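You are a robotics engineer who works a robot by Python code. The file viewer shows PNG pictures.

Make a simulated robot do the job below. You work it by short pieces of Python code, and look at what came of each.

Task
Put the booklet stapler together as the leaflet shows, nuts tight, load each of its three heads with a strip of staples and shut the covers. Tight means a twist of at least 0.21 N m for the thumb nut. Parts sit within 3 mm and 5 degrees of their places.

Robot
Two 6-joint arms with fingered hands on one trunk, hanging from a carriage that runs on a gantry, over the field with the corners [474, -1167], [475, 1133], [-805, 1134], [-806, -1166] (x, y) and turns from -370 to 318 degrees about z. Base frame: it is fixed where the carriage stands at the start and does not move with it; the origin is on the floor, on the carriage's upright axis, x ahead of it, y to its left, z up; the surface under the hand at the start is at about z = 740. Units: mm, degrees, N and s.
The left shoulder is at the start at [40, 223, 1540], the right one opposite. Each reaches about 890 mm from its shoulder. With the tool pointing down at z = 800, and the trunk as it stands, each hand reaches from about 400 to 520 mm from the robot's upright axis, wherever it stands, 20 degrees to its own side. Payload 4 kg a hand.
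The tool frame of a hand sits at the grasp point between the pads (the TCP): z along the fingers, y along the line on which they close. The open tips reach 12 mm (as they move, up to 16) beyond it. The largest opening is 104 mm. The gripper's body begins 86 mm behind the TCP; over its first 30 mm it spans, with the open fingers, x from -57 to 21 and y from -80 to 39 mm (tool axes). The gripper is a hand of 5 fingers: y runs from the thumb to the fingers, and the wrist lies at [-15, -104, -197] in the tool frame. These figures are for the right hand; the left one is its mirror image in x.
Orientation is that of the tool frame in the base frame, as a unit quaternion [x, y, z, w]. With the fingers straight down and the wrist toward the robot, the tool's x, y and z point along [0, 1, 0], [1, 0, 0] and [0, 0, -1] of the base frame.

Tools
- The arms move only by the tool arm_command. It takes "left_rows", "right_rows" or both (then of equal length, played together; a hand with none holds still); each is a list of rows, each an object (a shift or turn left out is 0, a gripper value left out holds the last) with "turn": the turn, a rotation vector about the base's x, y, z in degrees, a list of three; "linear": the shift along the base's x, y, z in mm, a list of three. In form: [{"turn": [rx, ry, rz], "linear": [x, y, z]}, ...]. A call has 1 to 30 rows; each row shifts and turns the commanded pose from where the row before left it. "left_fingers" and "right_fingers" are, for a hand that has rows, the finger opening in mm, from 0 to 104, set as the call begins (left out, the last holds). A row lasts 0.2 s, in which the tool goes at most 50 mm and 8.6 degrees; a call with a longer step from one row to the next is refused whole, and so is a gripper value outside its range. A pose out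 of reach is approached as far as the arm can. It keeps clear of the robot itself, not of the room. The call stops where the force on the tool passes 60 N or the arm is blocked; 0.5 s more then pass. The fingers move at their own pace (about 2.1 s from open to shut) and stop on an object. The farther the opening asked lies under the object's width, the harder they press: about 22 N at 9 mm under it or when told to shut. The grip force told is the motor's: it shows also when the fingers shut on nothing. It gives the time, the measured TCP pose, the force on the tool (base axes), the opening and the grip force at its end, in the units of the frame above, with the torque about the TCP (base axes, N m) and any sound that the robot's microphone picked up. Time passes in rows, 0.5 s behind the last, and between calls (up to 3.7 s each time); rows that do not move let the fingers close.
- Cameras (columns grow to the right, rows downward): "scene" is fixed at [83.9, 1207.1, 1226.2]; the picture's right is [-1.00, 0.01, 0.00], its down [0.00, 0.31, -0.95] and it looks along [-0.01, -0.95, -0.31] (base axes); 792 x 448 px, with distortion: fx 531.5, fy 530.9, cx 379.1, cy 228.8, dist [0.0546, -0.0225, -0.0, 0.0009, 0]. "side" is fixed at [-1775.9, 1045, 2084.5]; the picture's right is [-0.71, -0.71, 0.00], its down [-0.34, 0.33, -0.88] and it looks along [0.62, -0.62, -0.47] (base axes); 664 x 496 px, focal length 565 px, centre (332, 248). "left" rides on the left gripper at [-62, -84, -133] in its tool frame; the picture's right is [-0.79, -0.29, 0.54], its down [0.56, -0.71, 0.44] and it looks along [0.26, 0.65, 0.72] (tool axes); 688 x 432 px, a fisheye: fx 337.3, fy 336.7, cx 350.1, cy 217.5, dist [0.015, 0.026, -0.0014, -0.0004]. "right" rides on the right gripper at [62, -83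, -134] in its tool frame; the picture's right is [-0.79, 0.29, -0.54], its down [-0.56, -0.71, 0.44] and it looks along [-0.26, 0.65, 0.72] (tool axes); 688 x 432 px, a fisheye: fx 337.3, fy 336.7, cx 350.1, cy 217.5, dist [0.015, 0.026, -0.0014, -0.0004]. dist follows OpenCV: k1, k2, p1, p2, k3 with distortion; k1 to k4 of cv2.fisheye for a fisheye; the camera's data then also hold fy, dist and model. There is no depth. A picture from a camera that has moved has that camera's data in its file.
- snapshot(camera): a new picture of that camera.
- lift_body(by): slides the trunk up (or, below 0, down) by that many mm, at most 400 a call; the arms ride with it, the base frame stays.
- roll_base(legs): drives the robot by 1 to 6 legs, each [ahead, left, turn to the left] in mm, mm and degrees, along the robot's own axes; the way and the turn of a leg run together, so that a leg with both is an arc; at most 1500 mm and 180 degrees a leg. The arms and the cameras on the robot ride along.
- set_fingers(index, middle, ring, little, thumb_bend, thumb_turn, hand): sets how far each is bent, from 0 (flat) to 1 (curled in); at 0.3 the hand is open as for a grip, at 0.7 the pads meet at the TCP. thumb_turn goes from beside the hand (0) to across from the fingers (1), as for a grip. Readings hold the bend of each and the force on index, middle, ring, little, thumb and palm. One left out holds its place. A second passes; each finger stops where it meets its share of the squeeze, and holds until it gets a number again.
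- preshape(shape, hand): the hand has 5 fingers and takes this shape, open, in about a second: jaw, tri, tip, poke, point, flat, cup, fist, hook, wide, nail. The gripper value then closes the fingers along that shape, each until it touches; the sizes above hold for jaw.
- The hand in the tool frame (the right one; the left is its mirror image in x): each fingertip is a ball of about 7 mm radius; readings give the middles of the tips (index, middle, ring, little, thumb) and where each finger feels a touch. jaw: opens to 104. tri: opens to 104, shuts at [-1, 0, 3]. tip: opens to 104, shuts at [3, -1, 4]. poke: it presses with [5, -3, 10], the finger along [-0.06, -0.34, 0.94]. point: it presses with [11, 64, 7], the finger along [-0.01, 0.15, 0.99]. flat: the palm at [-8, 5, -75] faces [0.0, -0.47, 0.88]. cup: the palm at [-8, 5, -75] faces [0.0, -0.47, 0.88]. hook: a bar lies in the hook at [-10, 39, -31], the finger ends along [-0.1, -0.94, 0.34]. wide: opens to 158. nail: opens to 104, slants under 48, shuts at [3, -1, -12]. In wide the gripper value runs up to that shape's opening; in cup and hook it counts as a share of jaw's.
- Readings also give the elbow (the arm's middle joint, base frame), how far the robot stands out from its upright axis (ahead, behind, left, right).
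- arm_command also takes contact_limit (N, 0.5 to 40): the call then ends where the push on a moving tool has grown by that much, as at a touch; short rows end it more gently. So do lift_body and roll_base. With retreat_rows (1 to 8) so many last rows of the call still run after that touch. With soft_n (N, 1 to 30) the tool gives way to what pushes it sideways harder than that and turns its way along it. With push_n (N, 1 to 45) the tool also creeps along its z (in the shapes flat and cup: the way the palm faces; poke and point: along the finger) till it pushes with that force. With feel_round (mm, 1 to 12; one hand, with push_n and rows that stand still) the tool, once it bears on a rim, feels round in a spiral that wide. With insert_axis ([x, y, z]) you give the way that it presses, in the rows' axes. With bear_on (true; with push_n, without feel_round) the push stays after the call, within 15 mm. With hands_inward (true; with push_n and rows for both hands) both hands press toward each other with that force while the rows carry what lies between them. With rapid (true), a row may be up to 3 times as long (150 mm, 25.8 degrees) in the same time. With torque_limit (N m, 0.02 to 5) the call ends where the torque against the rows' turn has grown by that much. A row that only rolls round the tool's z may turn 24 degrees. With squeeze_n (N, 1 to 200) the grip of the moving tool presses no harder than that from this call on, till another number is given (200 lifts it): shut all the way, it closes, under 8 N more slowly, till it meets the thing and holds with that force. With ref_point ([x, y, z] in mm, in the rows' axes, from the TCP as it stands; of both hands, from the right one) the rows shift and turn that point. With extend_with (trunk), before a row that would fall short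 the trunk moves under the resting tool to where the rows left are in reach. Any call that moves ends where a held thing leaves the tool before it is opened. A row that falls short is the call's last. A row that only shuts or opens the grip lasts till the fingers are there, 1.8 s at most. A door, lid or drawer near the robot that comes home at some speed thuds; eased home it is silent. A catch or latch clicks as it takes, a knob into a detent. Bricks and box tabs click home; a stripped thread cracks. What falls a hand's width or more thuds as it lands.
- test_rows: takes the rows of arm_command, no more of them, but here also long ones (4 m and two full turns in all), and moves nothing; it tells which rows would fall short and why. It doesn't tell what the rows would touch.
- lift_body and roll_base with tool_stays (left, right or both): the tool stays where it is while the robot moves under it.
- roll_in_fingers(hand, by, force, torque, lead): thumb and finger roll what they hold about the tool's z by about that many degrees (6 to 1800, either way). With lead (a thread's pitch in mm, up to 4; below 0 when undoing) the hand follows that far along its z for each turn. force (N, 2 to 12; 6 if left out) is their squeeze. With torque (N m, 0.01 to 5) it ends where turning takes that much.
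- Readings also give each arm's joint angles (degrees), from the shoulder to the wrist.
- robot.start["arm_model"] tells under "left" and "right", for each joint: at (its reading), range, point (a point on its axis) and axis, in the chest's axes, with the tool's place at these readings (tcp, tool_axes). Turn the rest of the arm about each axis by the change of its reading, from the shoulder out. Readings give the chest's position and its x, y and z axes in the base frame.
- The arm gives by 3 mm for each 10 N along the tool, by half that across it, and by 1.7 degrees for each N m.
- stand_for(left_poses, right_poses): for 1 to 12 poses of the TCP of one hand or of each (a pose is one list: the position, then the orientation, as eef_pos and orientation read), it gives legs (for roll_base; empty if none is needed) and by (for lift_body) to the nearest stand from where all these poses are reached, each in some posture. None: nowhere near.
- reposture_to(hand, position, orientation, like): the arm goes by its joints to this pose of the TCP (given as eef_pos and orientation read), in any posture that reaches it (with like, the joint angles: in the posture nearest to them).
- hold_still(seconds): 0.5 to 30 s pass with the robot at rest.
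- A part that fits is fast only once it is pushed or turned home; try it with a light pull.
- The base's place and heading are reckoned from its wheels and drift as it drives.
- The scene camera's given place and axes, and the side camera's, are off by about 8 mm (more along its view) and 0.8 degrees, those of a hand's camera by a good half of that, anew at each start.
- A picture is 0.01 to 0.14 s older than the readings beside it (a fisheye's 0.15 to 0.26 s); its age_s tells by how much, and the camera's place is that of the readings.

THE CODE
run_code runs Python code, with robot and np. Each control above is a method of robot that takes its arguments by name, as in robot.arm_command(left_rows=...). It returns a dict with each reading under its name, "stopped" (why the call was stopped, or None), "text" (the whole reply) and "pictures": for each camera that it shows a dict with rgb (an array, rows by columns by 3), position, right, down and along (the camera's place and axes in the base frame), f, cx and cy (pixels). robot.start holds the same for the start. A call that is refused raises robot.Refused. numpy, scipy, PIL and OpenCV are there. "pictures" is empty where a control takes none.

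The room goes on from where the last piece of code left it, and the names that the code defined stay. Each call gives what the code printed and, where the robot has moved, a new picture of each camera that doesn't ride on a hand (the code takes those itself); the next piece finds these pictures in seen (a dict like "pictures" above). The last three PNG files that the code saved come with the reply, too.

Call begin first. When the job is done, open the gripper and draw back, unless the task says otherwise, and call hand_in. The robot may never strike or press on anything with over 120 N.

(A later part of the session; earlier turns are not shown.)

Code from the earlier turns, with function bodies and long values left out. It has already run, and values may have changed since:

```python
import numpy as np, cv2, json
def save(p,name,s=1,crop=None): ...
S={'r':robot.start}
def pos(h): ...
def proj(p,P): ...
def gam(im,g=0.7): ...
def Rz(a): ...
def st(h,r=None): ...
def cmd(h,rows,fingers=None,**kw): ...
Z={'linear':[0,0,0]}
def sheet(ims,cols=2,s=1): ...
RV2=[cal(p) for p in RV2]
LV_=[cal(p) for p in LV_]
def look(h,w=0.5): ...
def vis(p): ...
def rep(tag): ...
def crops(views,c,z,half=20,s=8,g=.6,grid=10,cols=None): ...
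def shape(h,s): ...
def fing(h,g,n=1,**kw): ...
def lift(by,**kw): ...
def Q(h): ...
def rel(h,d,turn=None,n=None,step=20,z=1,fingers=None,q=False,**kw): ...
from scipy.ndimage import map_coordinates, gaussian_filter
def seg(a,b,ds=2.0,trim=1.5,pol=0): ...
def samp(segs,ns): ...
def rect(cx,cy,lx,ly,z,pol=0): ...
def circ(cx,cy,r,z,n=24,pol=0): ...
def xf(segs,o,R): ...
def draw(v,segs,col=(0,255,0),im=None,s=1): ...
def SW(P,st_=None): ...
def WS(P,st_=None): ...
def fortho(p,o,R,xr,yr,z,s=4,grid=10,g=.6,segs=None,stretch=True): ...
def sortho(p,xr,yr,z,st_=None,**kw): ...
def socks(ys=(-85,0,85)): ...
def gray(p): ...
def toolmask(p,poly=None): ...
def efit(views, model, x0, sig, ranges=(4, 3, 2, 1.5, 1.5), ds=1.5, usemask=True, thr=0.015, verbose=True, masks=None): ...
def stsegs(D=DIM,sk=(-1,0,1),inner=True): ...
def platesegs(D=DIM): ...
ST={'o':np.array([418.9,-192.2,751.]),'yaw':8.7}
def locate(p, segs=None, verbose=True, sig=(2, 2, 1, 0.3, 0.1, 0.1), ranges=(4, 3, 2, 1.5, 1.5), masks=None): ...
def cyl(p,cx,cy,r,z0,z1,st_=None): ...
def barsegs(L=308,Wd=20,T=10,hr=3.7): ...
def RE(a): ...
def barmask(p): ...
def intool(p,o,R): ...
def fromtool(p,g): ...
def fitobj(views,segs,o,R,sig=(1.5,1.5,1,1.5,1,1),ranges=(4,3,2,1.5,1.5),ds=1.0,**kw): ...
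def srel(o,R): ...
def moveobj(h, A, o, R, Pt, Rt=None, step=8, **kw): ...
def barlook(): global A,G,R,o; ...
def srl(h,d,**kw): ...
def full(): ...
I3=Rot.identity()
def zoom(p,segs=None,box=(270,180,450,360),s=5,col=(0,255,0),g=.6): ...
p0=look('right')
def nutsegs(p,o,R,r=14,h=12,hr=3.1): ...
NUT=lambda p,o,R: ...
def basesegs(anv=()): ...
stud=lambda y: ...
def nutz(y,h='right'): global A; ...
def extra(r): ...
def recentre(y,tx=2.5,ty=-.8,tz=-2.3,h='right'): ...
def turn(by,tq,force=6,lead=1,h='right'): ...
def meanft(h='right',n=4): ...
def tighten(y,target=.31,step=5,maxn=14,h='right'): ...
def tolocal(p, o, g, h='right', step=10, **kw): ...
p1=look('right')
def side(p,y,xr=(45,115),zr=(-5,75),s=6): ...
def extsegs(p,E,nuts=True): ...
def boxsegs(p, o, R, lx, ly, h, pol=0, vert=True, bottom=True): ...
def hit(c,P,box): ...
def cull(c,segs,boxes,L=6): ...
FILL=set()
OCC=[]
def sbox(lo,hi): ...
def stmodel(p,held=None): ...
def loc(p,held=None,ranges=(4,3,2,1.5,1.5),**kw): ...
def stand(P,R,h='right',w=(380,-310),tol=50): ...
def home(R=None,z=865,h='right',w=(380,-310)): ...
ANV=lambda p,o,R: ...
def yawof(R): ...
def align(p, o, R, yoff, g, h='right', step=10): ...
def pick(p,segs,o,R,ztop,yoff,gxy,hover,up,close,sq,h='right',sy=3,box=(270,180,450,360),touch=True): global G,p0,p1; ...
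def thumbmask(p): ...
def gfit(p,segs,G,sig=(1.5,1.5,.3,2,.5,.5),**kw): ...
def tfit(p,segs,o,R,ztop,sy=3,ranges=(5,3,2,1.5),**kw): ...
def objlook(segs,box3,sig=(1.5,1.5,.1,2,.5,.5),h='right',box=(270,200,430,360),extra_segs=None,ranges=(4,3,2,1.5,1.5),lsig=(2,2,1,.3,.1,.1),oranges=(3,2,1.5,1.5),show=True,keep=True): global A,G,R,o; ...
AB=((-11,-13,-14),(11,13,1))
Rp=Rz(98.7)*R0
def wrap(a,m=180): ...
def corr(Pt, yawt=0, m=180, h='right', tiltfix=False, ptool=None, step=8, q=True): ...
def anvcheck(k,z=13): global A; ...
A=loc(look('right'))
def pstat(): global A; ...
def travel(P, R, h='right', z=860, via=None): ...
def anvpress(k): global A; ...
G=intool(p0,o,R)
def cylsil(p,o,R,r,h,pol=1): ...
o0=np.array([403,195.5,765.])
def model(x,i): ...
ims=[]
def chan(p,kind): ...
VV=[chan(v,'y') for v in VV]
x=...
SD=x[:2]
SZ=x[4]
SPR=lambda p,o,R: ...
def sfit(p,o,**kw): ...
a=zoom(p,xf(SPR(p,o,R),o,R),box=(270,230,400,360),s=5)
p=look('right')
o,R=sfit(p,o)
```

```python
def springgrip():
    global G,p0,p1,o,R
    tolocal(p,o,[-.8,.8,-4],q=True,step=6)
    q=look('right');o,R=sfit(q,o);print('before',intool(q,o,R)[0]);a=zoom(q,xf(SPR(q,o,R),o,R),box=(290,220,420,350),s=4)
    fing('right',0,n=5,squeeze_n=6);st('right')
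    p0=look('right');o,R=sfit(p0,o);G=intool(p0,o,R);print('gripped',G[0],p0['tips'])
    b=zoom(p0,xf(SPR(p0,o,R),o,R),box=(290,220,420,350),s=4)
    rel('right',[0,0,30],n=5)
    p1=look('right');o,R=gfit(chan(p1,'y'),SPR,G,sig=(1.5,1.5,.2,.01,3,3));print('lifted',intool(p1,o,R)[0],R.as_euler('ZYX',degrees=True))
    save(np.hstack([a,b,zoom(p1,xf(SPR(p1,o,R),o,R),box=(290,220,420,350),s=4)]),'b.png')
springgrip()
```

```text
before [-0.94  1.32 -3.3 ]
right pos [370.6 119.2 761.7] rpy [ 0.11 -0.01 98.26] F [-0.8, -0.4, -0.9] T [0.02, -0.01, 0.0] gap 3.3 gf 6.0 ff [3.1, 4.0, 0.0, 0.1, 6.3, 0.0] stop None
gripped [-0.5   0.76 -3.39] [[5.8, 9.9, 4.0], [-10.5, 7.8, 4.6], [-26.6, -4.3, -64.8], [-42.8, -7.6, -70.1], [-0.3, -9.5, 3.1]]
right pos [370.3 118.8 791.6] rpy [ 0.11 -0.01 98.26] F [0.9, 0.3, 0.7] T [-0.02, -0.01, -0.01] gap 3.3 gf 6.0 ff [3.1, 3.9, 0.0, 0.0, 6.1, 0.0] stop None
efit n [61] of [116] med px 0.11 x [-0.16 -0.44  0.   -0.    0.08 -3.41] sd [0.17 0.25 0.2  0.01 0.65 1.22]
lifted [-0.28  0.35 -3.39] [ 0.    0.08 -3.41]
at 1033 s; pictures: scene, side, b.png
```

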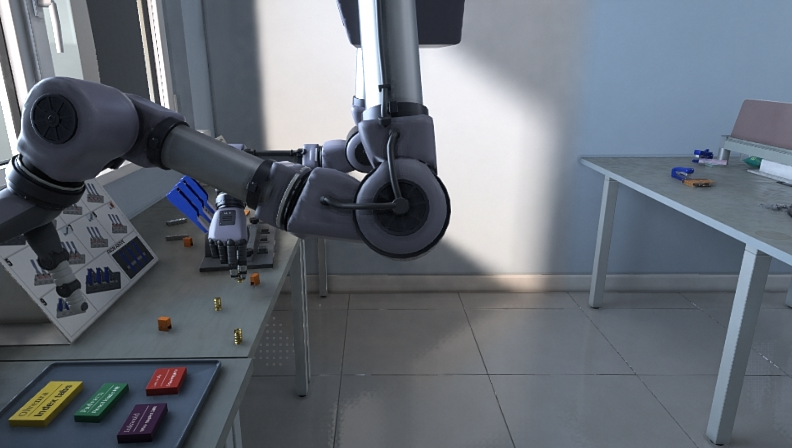

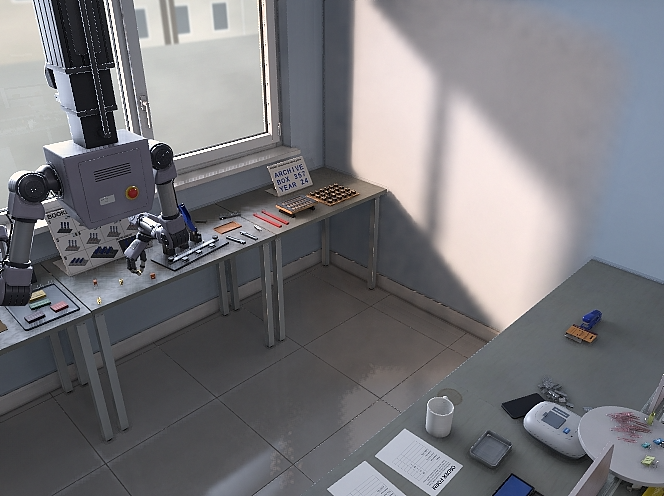

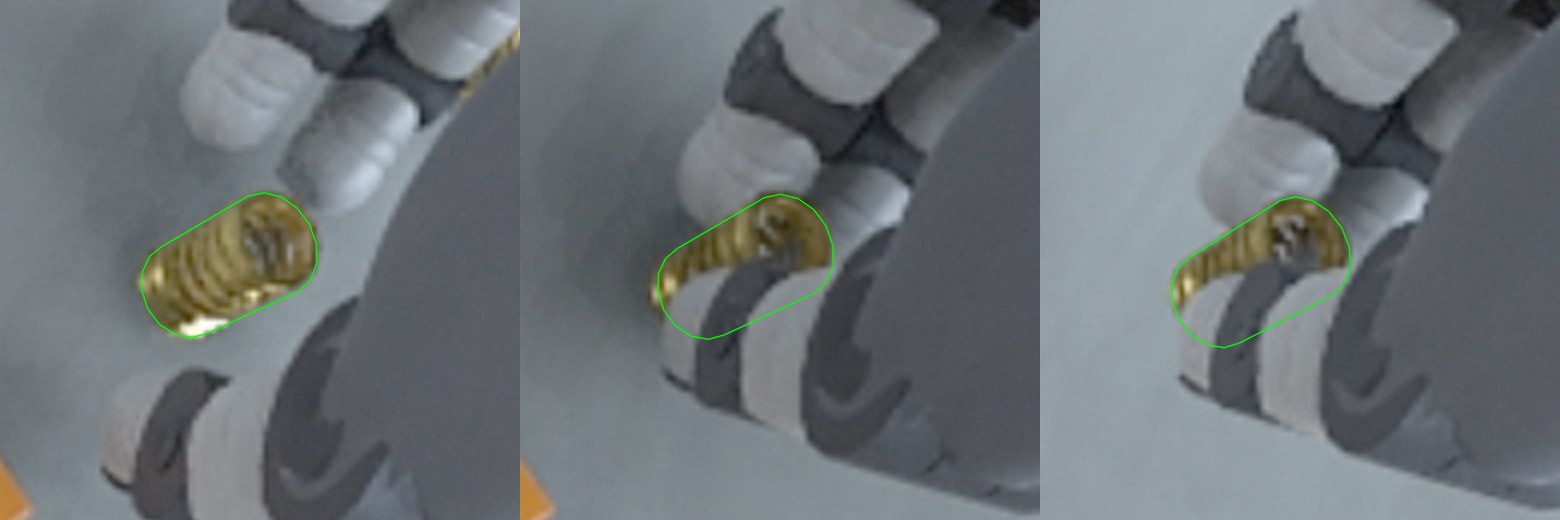

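```python
import inspect
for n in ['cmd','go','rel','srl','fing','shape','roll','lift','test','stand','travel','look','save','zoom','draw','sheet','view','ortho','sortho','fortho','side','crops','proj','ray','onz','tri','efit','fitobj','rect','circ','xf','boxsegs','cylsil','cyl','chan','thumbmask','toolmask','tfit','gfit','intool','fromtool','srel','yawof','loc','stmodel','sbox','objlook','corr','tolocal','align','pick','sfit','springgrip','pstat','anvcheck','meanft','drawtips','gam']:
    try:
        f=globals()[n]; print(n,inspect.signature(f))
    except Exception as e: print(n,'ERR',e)
print(pos('right'),G)
print(type(SPR), len(SPR), FILL, len(OCC))
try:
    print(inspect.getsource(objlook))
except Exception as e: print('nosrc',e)
```

```text
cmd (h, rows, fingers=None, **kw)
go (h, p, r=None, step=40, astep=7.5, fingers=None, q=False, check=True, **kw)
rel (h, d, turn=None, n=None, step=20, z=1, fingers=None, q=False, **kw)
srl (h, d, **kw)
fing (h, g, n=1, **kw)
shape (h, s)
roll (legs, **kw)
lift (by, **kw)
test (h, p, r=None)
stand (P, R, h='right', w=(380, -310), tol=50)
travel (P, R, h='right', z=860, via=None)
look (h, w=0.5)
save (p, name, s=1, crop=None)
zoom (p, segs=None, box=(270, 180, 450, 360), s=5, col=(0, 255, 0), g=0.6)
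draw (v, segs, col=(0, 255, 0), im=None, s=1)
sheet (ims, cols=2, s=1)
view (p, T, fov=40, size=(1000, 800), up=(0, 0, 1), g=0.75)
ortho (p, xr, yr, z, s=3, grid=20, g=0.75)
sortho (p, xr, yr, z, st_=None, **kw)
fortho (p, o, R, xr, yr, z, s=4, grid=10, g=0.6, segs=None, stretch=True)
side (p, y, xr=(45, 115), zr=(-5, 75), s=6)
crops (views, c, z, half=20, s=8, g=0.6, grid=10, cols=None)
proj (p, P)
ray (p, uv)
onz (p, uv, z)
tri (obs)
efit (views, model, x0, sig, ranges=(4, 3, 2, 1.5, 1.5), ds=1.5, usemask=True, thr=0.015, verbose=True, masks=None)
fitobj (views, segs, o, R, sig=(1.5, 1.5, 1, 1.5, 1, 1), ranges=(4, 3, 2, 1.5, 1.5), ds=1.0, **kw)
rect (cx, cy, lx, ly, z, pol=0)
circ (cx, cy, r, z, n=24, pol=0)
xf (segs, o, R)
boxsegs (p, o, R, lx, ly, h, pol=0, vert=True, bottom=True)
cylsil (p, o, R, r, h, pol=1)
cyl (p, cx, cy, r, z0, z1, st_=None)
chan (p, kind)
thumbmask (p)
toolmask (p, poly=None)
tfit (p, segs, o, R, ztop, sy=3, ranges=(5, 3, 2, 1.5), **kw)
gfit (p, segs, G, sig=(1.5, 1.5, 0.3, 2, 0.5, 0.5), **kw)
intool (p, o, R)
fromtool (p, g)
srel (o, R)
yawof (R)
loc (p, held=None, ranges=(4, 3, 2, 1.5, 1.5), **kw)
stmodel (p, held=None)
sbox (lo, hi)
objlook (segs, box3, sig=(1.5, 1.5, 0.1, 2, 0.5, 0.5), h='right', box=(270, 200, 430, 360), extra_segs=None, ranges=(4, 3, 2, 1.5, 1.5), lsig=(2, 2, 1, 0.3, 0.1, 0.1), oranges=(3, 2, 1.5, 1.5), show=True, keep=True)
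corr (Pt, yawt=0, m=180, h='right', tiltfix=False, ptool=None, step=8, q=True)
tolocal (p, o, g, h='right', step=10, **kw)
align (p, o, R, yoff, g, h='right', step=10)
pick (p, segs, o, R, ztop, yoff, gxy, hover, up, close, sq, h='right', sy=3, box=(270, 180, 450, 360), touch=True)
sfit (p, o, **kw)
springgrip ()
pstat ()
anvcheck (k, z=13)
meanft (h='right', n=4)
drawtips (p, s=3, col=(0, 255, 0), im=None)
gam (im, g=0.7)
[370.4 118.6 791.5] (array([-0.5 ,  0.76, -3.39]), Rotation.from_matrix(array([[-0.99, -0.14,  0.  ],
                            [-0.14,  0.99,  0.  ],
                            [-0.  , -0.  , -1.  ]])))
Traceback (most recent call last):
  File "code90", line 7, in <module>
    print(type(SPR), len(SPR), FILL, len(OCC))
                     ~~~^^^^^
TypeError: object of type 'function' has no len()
at 1033 s; pictures: none, as the robot has not moved
```

```python
import dis, io
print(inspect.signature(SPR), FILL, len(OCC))
def short(f):
    out=[]
    for i in dis.get_instructions(f):
        if i.opname in('RESUME','PUSH_NULL','PRECALL','CACHE','POP_TOP','COPY_FREE_VARS','MAKE_CELL'): continue
        op=i.opname
        if op.startswith('LOAD'): out.append(str(i.argrepr).replace('NULL + ','').replace('NULL|self + ','').replace(' + NULL|self','').replace(' + NULL','') if not op.startswith('LOAD_ATTR') and not op.startswith('LOAD_METHOD') else '.'+str(i.argval))
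        elif op.startswith('STORE'): out.append('=>'+str(i.argval)+';')
        elif op=='BINARY_OP': out.append('<'+i.argrepr+'>')
        elif op.startswith('CALL'): out.append('()%s'%i.arg)
        elif op=='KW_NAMES': out.append('kw'+str(f.__code__.co_consts[i.arg]))
        else: out.append(op.lower()+(str(i.argrepr) if i.argrepr else ''))
    print(f.__name__,':',' '.join(out)); print()
for f in [SPR,sfit,springgrip,objlook,corr,tolocal,loc,fitobj]: short(f)
```

```text
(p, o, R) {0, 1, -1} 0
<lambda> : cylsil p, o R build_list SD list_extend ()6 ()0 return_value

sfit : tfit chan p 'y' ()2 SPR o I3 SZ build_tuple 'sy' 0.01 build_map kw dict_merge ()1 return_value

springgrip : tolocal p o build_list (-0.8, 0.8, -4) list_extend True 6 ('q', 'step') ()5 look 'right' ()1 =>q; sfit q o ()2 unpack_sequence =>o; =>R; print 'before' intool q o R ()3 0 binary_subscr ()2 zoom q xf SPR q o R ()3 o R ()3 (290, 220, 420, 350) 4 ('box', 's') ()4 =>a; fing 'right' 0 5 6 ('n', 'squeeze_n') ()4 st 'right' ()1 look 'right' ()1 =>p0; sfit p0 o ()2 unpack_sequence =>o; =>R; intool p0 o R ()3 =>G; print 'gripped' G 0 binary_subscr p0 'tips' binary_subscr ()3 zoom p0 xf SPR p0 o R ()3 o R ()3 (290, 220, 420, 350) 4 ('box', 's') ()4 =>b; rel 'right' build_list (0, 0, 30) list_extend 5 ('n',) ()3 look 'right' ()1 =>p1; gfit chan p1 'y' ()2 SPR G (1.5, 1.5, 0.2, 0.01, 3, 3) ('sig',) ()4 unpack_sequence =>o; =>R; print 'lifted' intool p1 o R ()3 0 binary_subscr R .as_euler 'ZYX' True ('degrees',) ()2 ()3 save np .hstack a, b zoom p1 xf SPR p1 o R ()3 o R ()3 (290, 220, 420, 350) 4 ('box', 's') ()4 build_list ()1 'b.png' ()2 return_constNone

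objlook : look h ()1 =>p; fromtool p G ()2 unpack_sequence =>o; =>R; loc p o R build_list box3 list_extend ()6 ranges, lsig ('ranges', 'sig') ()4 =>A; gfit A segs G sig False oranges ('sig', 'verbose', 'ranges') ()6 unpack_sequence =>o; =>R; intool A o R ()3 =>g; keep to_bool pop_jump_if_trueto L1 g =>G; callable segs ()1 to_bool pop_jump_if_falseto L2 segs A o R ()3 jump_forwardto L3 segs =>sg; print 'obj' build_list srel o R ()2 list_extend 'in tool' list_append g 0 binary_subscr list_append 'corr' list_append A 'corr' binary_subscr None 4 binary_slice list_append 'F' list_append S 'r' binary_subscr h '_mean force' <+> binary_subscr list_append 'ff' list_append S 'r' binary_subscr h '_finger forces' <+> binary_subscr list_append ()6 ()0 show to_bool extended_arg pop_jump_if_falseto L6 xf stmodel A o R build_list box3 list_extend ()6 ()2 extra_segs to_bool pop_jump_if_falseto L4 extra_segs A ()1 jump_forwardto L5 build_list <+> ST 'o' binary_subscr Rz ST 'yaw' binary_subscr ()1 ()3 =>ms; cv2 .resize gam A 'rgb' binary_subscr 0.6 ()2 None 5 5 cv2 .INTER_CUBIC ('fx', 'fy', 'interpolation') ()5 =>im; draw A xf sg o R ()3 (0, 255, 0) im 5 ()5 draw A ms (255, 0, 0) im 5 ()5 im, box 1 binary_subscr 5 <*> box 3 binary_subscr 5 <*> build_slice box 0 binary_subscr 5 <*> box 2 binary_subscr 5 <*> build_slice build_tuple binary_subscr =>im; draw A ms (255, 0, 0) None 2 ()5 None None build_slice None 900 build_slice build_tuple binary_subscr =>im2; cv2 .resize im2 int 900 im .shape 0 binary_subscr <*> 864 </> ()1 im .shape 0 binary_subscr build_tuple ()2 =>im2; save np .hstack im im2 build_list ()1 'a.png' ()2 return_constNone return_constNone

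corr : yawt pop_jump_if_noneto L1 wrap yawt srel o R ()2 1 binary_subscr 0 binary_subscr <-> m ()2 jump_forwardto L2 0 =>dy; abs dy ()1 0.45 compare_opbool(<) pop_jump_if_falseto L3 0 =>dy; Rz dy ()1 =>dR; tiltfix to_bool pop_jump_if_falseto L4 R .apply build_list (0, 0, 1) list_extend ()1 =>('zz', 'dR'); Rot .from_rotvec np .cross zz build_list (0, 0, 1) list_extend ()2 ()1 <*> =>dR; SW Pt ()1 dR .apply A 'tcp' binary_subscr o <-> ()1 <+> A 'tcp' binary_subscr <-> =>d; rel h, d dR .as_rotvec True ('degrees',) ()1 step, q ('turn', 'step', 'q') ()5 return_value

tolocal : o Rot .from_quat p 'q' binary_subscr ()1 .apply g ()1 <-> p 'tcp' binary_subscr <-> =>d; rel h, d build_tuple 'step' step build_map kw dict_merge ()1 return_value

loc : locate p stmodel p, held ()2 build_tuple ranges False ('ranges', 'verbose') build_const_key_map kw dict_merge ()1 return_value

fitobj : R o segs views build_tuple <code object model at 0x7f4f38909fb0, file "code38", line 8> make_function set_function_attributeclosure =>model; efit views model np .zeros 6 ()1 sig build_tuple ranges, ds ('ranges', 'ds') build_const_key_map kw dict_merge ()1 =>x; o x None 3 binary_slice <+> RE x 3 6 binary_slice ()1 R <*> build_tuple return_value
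at 1033 s; pictures: none, as the robot has not moved
```

```python
print(S['r']['right_fingertips'] if 'right_fingertips' in S['r'] else [k for k in S['r'].keys()])
def splook(ranges=(4,3,2,1.5,1.5),lsig=(2,2,1,.3,.1,.1),sig=(1.5,1.5,0.2,0.01,2,2),box=(270,200,430,360),extra=None):
    global A,o,R,G
    p=look('right')
    o,R=fromtool(p,G)
    A=loc(p,(o,R,15,15,27),ranges=ranges,sig=lsig)
    o,R=gfit(chan(A,'y'),SPR,G,sig=sig,verbose=False,ranges=(3,2,1.5,1.5))
    g=intool(A,o,R)
    bot=o+R.apply([0,0,-26])
    print('top',WS(o),'bottom',WS(bot),'in tool',g[0],'corr',A['corr'][:4],'F',S['r']['right_mean force'])
    ms=xf(stmodel(A,(o,R,15,15,27))+(extra(A) if extra else []),ST['o'],Rz(ST['yaw']))
    im=cv2.resize(gam(A['rgb'],.6),None,fx=5,fy=5,interpolation=cv2.INTER_CUBIC)
    draw(A,xf(SPR(A,o,R),o,R),(0,255,0),im,5); draw(A,ms,(255,0,0),im,5)
    im=im[box[1]*5:box[3]*5,box[0]*5:box[2]*5]
    im2=draw(A,ms,(255,0,0),None,2)[:,:900]
    im2=cv2.resize(im2,(int(900*im.shape[0]/864),im.shape[0]))
    save(np.hstack([im,im2]),'a.png')
    return g
travel(SW([27.5,85,78]),Rp)
st('right')
g=splook(ranges=(8,5,3,2,1.5),lsig=(3,3,1,.5,.1,.1))
print(A['tips'])
```

```text
[[5.8, 9.9, 4.0], [-10.5, 7.8, 4.6], [-26.5, -4.0, -64.8], [-43.2, -7.2, -70.5], [0.2, -11.1, 2.4]]
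base [42.2, 104.0, -0.2] None
right pos [ 432.2 -104.5  832.1] rpy [ 0.1  -0.24 98.6 ] F [0.4, 0.4, 0.3] T [0.01, -0.01, 0.02] gap 3.6 gf 6.0 ff [3.5, 3.8, 0.0, 0.0, 6.1, 0.1] stop None
right pos [ 432.2 -104.5  832.1] rpy [ 0.1  -0.24 98.6 ] F [0.4, 0.4, 0.3] T [0.01, -0.01, 0.02] gap 3.6 gf 6.0 ff [3.5, 3.8, 0.0, 0.0, 6.1, 0.1] stop None
top [27.81 85.33 82.39] bottom [27.55 84.93 56.39] in tool [-0.47  0.72 -3.4 ] corr [-0.83 -0.28  2.12 -0.05] F [0.0, -0.41, 0.16]
[[5.8, 9.9, 4.0], [-10.3, 7.9, 3.1], [-26.9, -5.1, -64.3], [-42.5, -6.4, -70.0], [0.6, -11.1, 3.0]]
at 1039 s; pictures: scene, side, a.png
```

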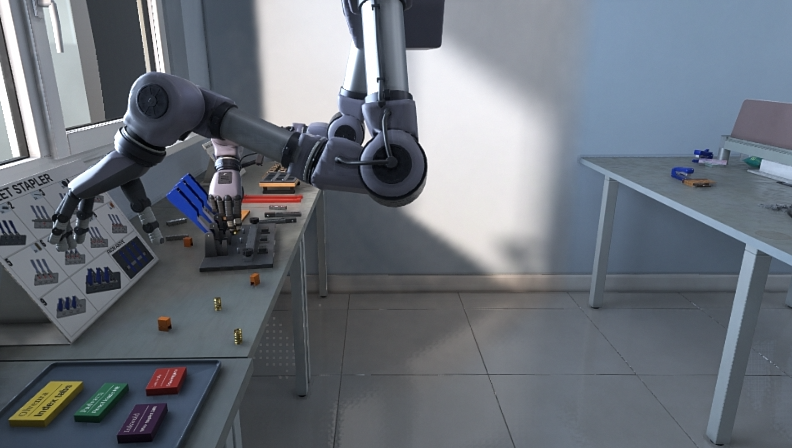

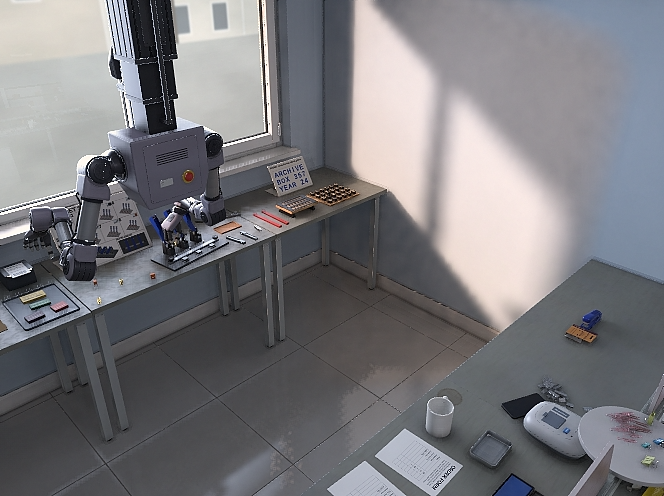

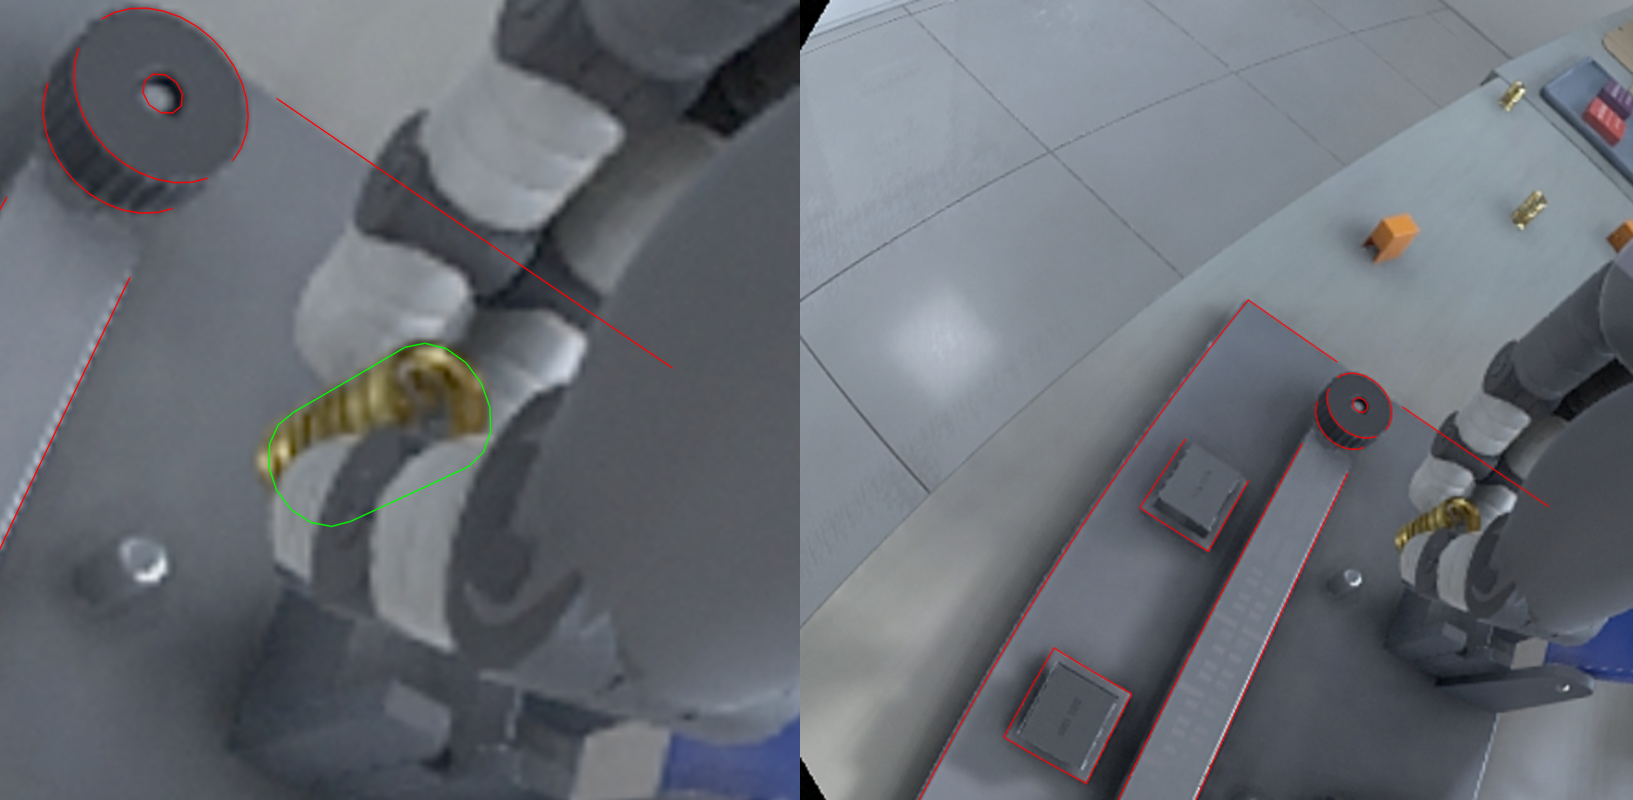

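```python
def pegs(A): 
    out=[]
    for y in (85,0,-85): out+=circ(27.5,y,4,0.0)+circ(27.5,y,4,14)+circ(27.5,y,2.4,16)
    return out
save(zoom(A,xf(pegs(A),ST['o'],Rz(ST['yaw'])),box=(250,220,390,350),s=6),'b.png')
corr([27.5,85,47],yawt=None)
g=splook(extra=pegs)
```

```text
top [25.71 83.61 46.69] bottom [24.69 82.18 20.75] in tool [-0.37  0.22 -3.42] corr [-1.74 -0.28  0.53  0.01] F [0.07, -0.08, -0.03]
at 1042 s; pictures: scene, side, b.png, a.png
```

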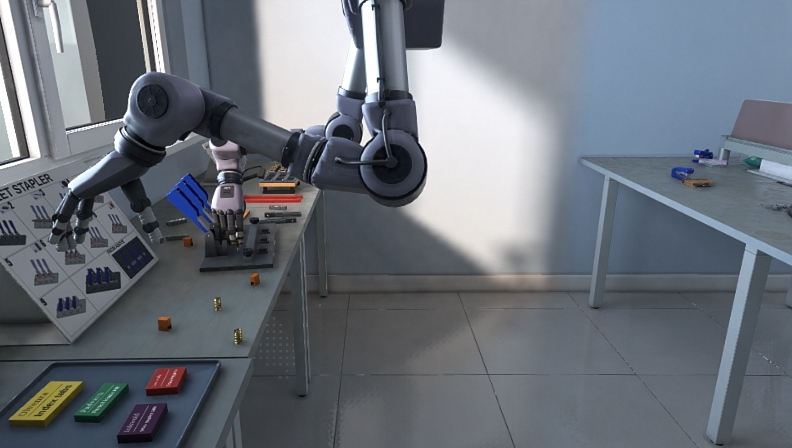

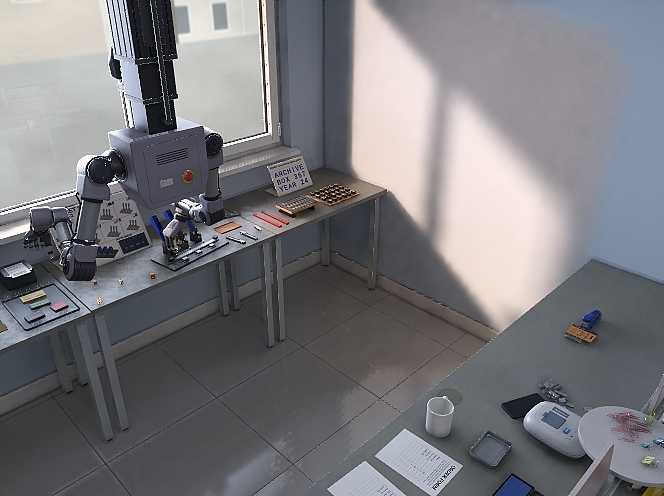

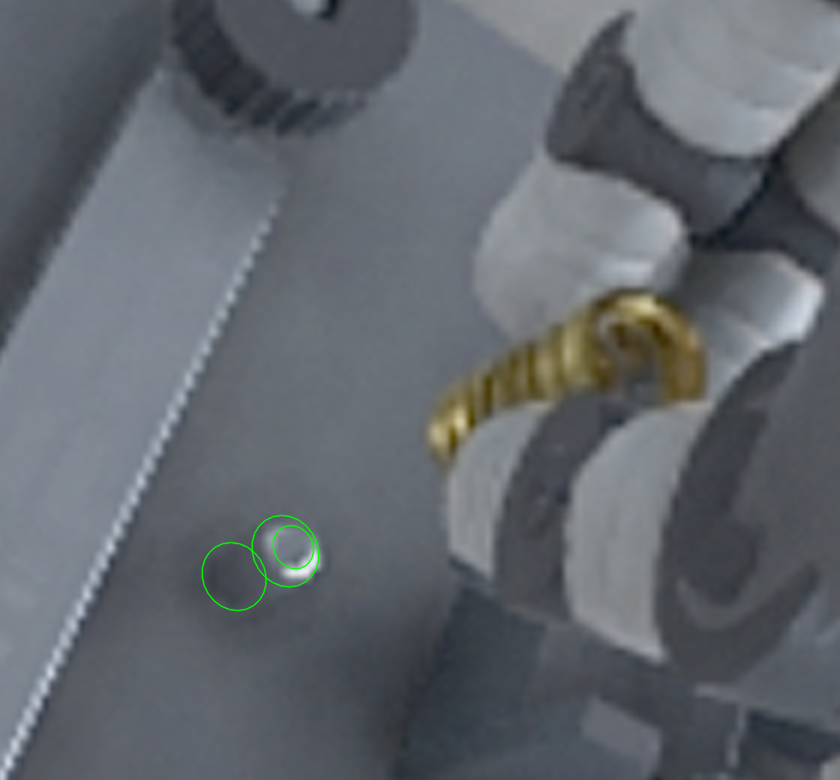

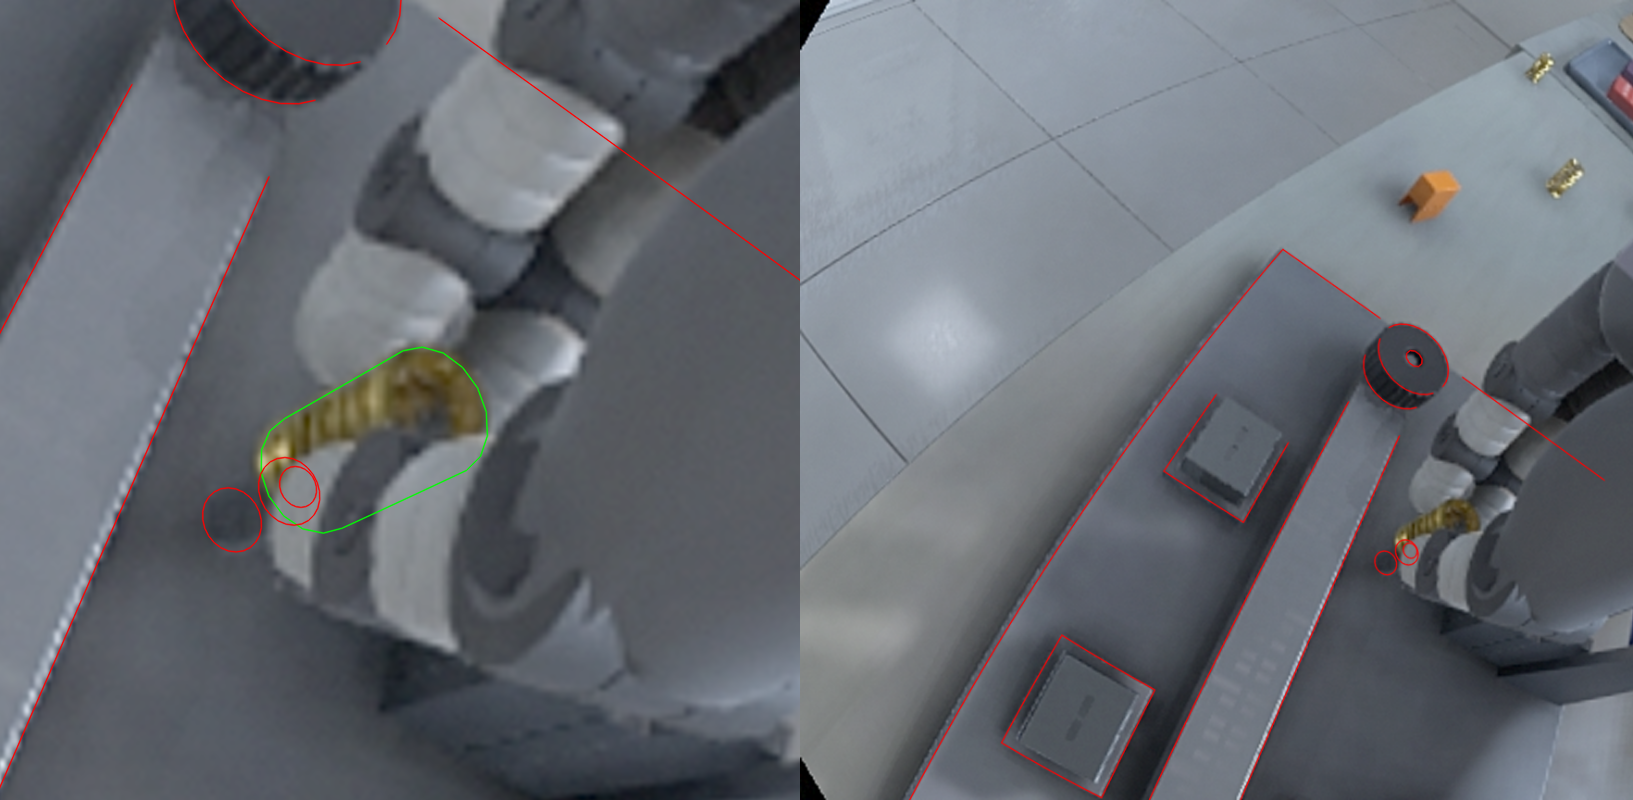

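```python
srl('right',[2.2,2.1,0],q=True)
g=splook(extra=pegs); print(pos('right'))
```

```text
top [28.56 85.57 46.57] bottom [27.71 84.3  20.62] in tool [-0.4   0.2  -3.42] corr [-0.33 -1.16  0.54  0.01] F [0.05, -0.2, -0.23]
[ 433.5 -104.7  794.7]
at 1043 s; pictures: scene, side, a.png
```

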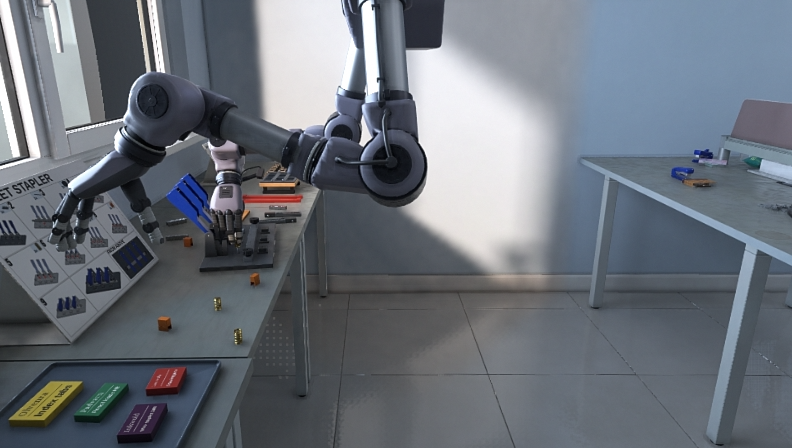

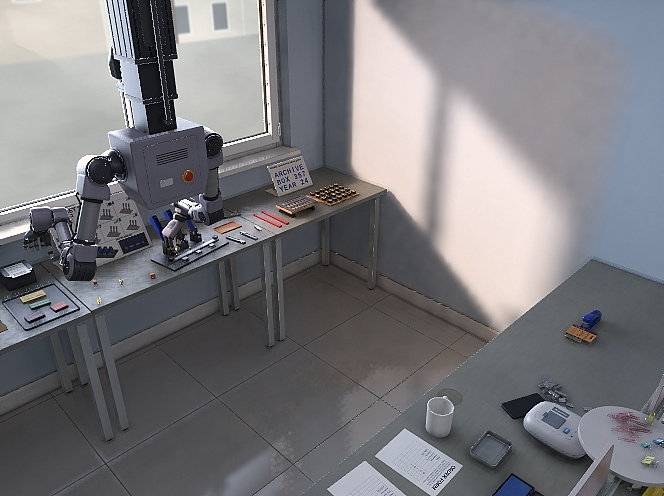

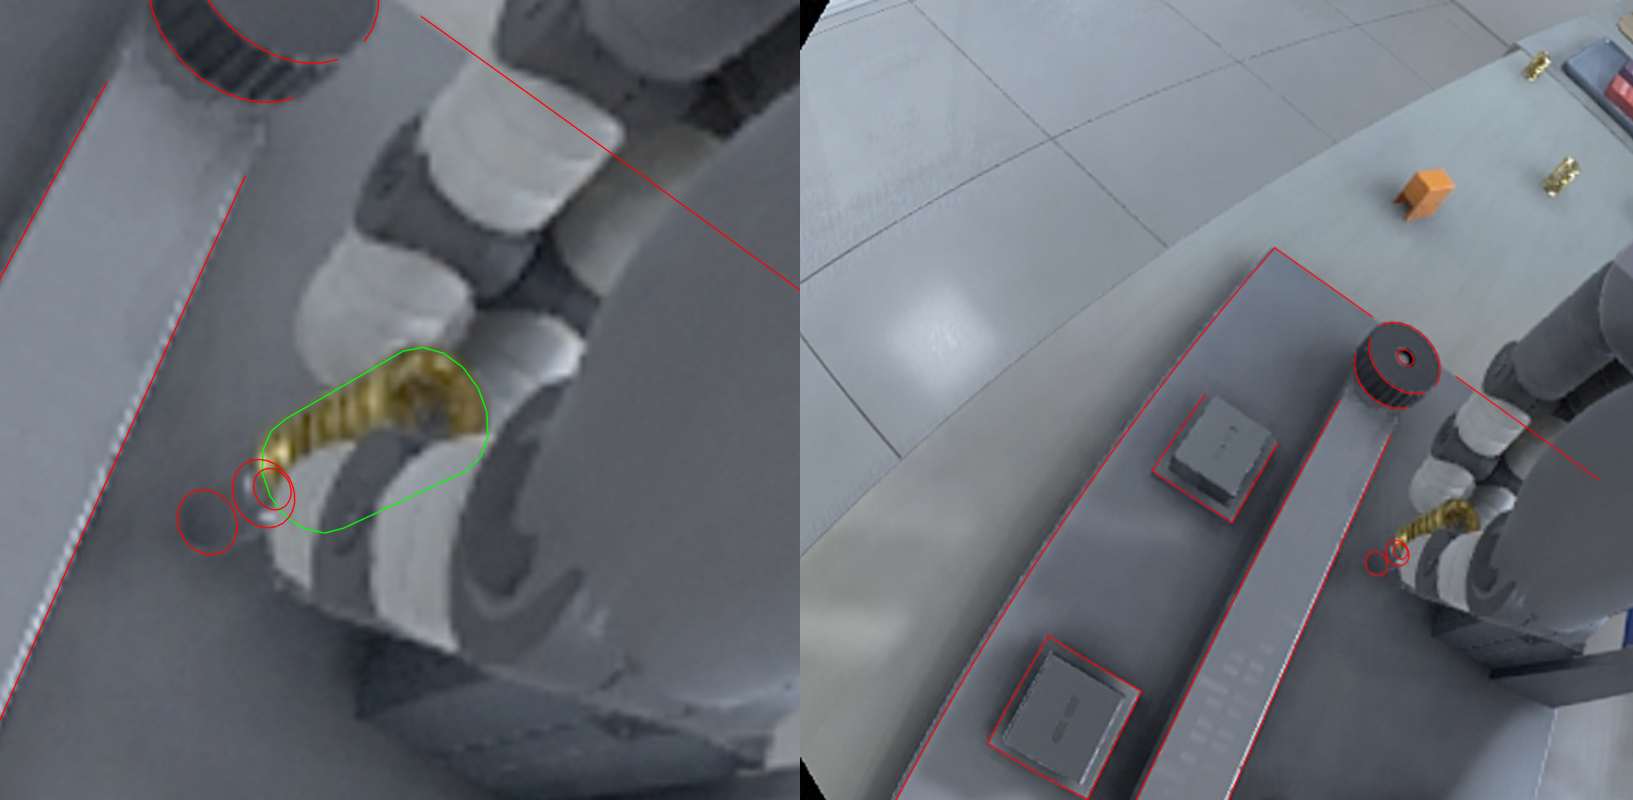

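```python
rel('right',[0,0,-12],n=8,contact_limit=2.0)
g=splook(extra=pegs); print(pos('right'))
```

```text
>> stopped in row 5 (right hand): the force on the tool changed by as much as was asked; the commanded pose now lies on the row's line, as far along as the tool got
right pos [ 432.9 -103.2  790.6] rpy [-0.02 -0.23 98.6 ] F [1.0, 0.4, 2.2] T [-0.02, -0.02, 0.01] gap 2.6 gf 5.7 ff [3.2, 4.2, 0.0, 0.1, 6.0, 0.0] stop stopped in row 5 (right hand): the force on the tool changed by as much as was asked; the commanded pose now lies on the row's line, as far along as the tool got
top [29.33 85.56 42.23] bottom [28.18 83.98 16.3 ] in tool [-0.73  0.45 -3.43] corr [-1.5   0.43  0.81  0.02] F [0.44, 0.22, 1.19]
[ 432.8 -103.3  790.6]
at 1045 s; pictures: scene, side, a.png
```

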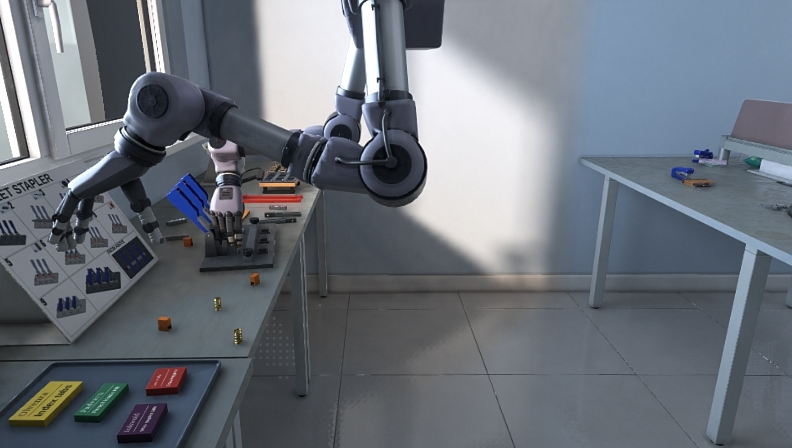

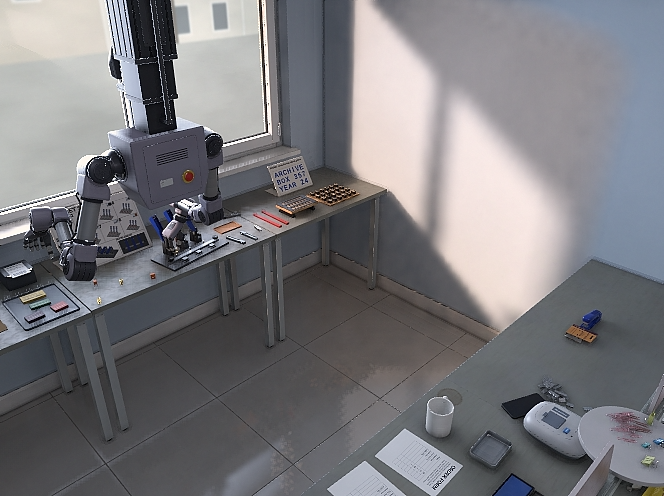

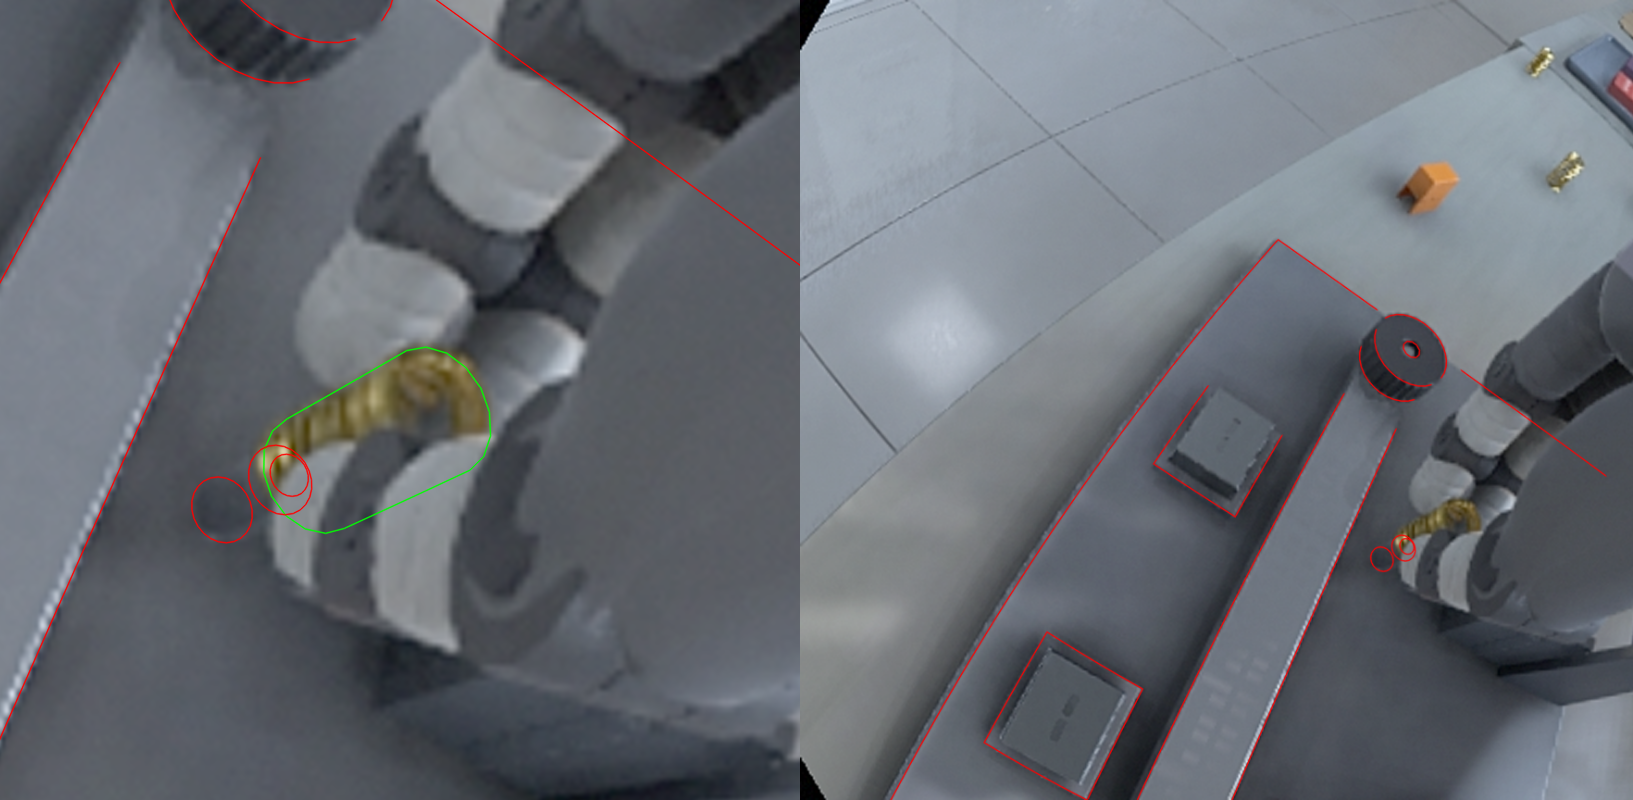

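```python
rel('right',[1.0,0.5,0],n=1,z=2)
rel('right',[0,0,-8],n=8,contact_limit=2.5)
g=splook(extra=pegs); print(pos('right'))
```

```text
right pos [ 434.4 -103.4  789.5] rpy [ 0.1  -0.24 98.6 ] F [-1.3, -1.0, 1.6] T [0.0, -0.02, 0.03] gap 2.7 gf 5.8 ff [3.5, 3.8, 0.1, 0.0, 6.0, 0.1] stop None
  >> stopped in row 3 (right hand): the force on the tool changed by as much as was asked; the commanded pose now lies on the row's line, as far along as the tool got
right pos [ 434.9 -103.4  789.2] rpy [ 0.1  -0.24 98.6 ] F [0.0, -0.2, 1.4] T [0.01, -0.01, -0.01] gap 2.7 gf 5.6 ff [3.7, 4.1, 0.0, 0.1, 6.0, 0.1] stop stopped in row 3 (right hand): the force on the tool changed by as much as was asked; the commanded pose now lies on the row's line, as far along as the tool got
top [31.52 86.33 41.52] bottom [30.01 86.38 15.57] in tool [-1.19  0.66 -3.4 ] corr [-1.02 -0.49  0.08  0.01] F [-0.58, 0.01, 1.36]
[ 434.9 -103.4  789.2]
at 1047 s; pictures: scene, side, a.png
```

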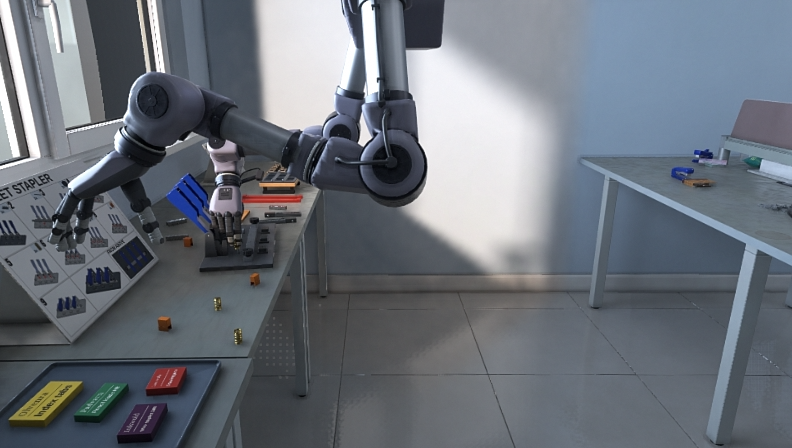

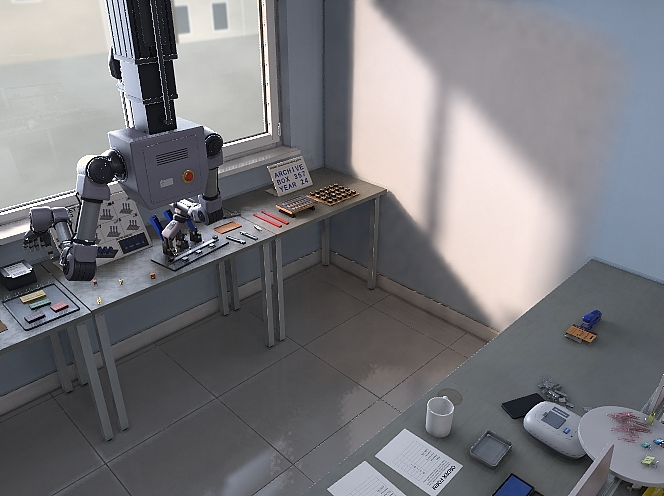

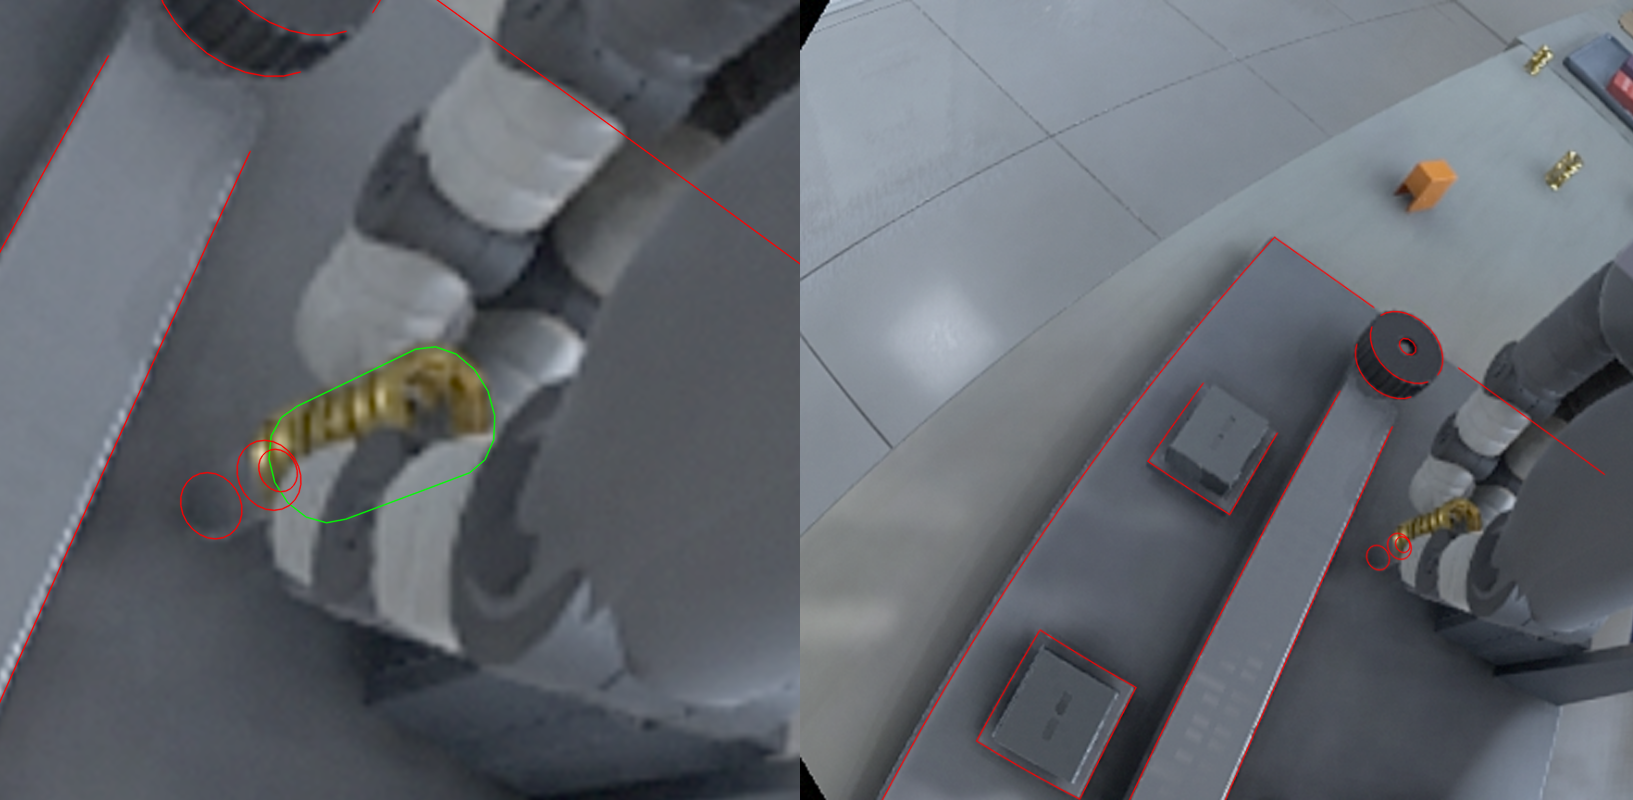

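```python
d=Rz(8.7).apply([-3.0,-1.0,0])
cmd('right',[{'linear':list(d/3)}]*3+[Z]*4,push_n=2)
st('right'); print(S['r']['text'][:300])
g=splook(extra=pegs); print(pos('right'))
```

```text
right pos [ 430.9 -104.1  785.3] rpy [ 0.1  -0.24 98.6 ] F [0.6, -0.3, 0.4] T [-0.03, 0.0, -0.01] gap 2.7 gf 6.4 ff [3.5, 4.2, 0.1, 0.1, 5.9, 0.1] stop None
clock: 1048.6
left_eef_pos: [460.8, 449.8, 980.9]
left_orientation: [0.704, 0.71, 0.0, -0.001]
left_force: [0.5, 0.5, 0.3]
left_mean force: [0.26, -0.19, 0.06]
left_ft_torque: [0.01, 0.0, 0.06]
left_finger_gap: 104.1
left_gripper_force: 0.0
left_shape: jaw
left_bend: [0.3, 0.3, 0.3, 0.3, 0.3, 0.98]

top [27.34 84.56 38.57] bottom [26.48 84.26 12.59] in tool [-0.72  0.37 -3.4 ] corr [-1.49  0.94 -0.77  0.03] F [-0.34, 0.01, -0.43]
[ 431.  -104.   785.4]
at 1049 s; pictures: scene, side, a.png
```

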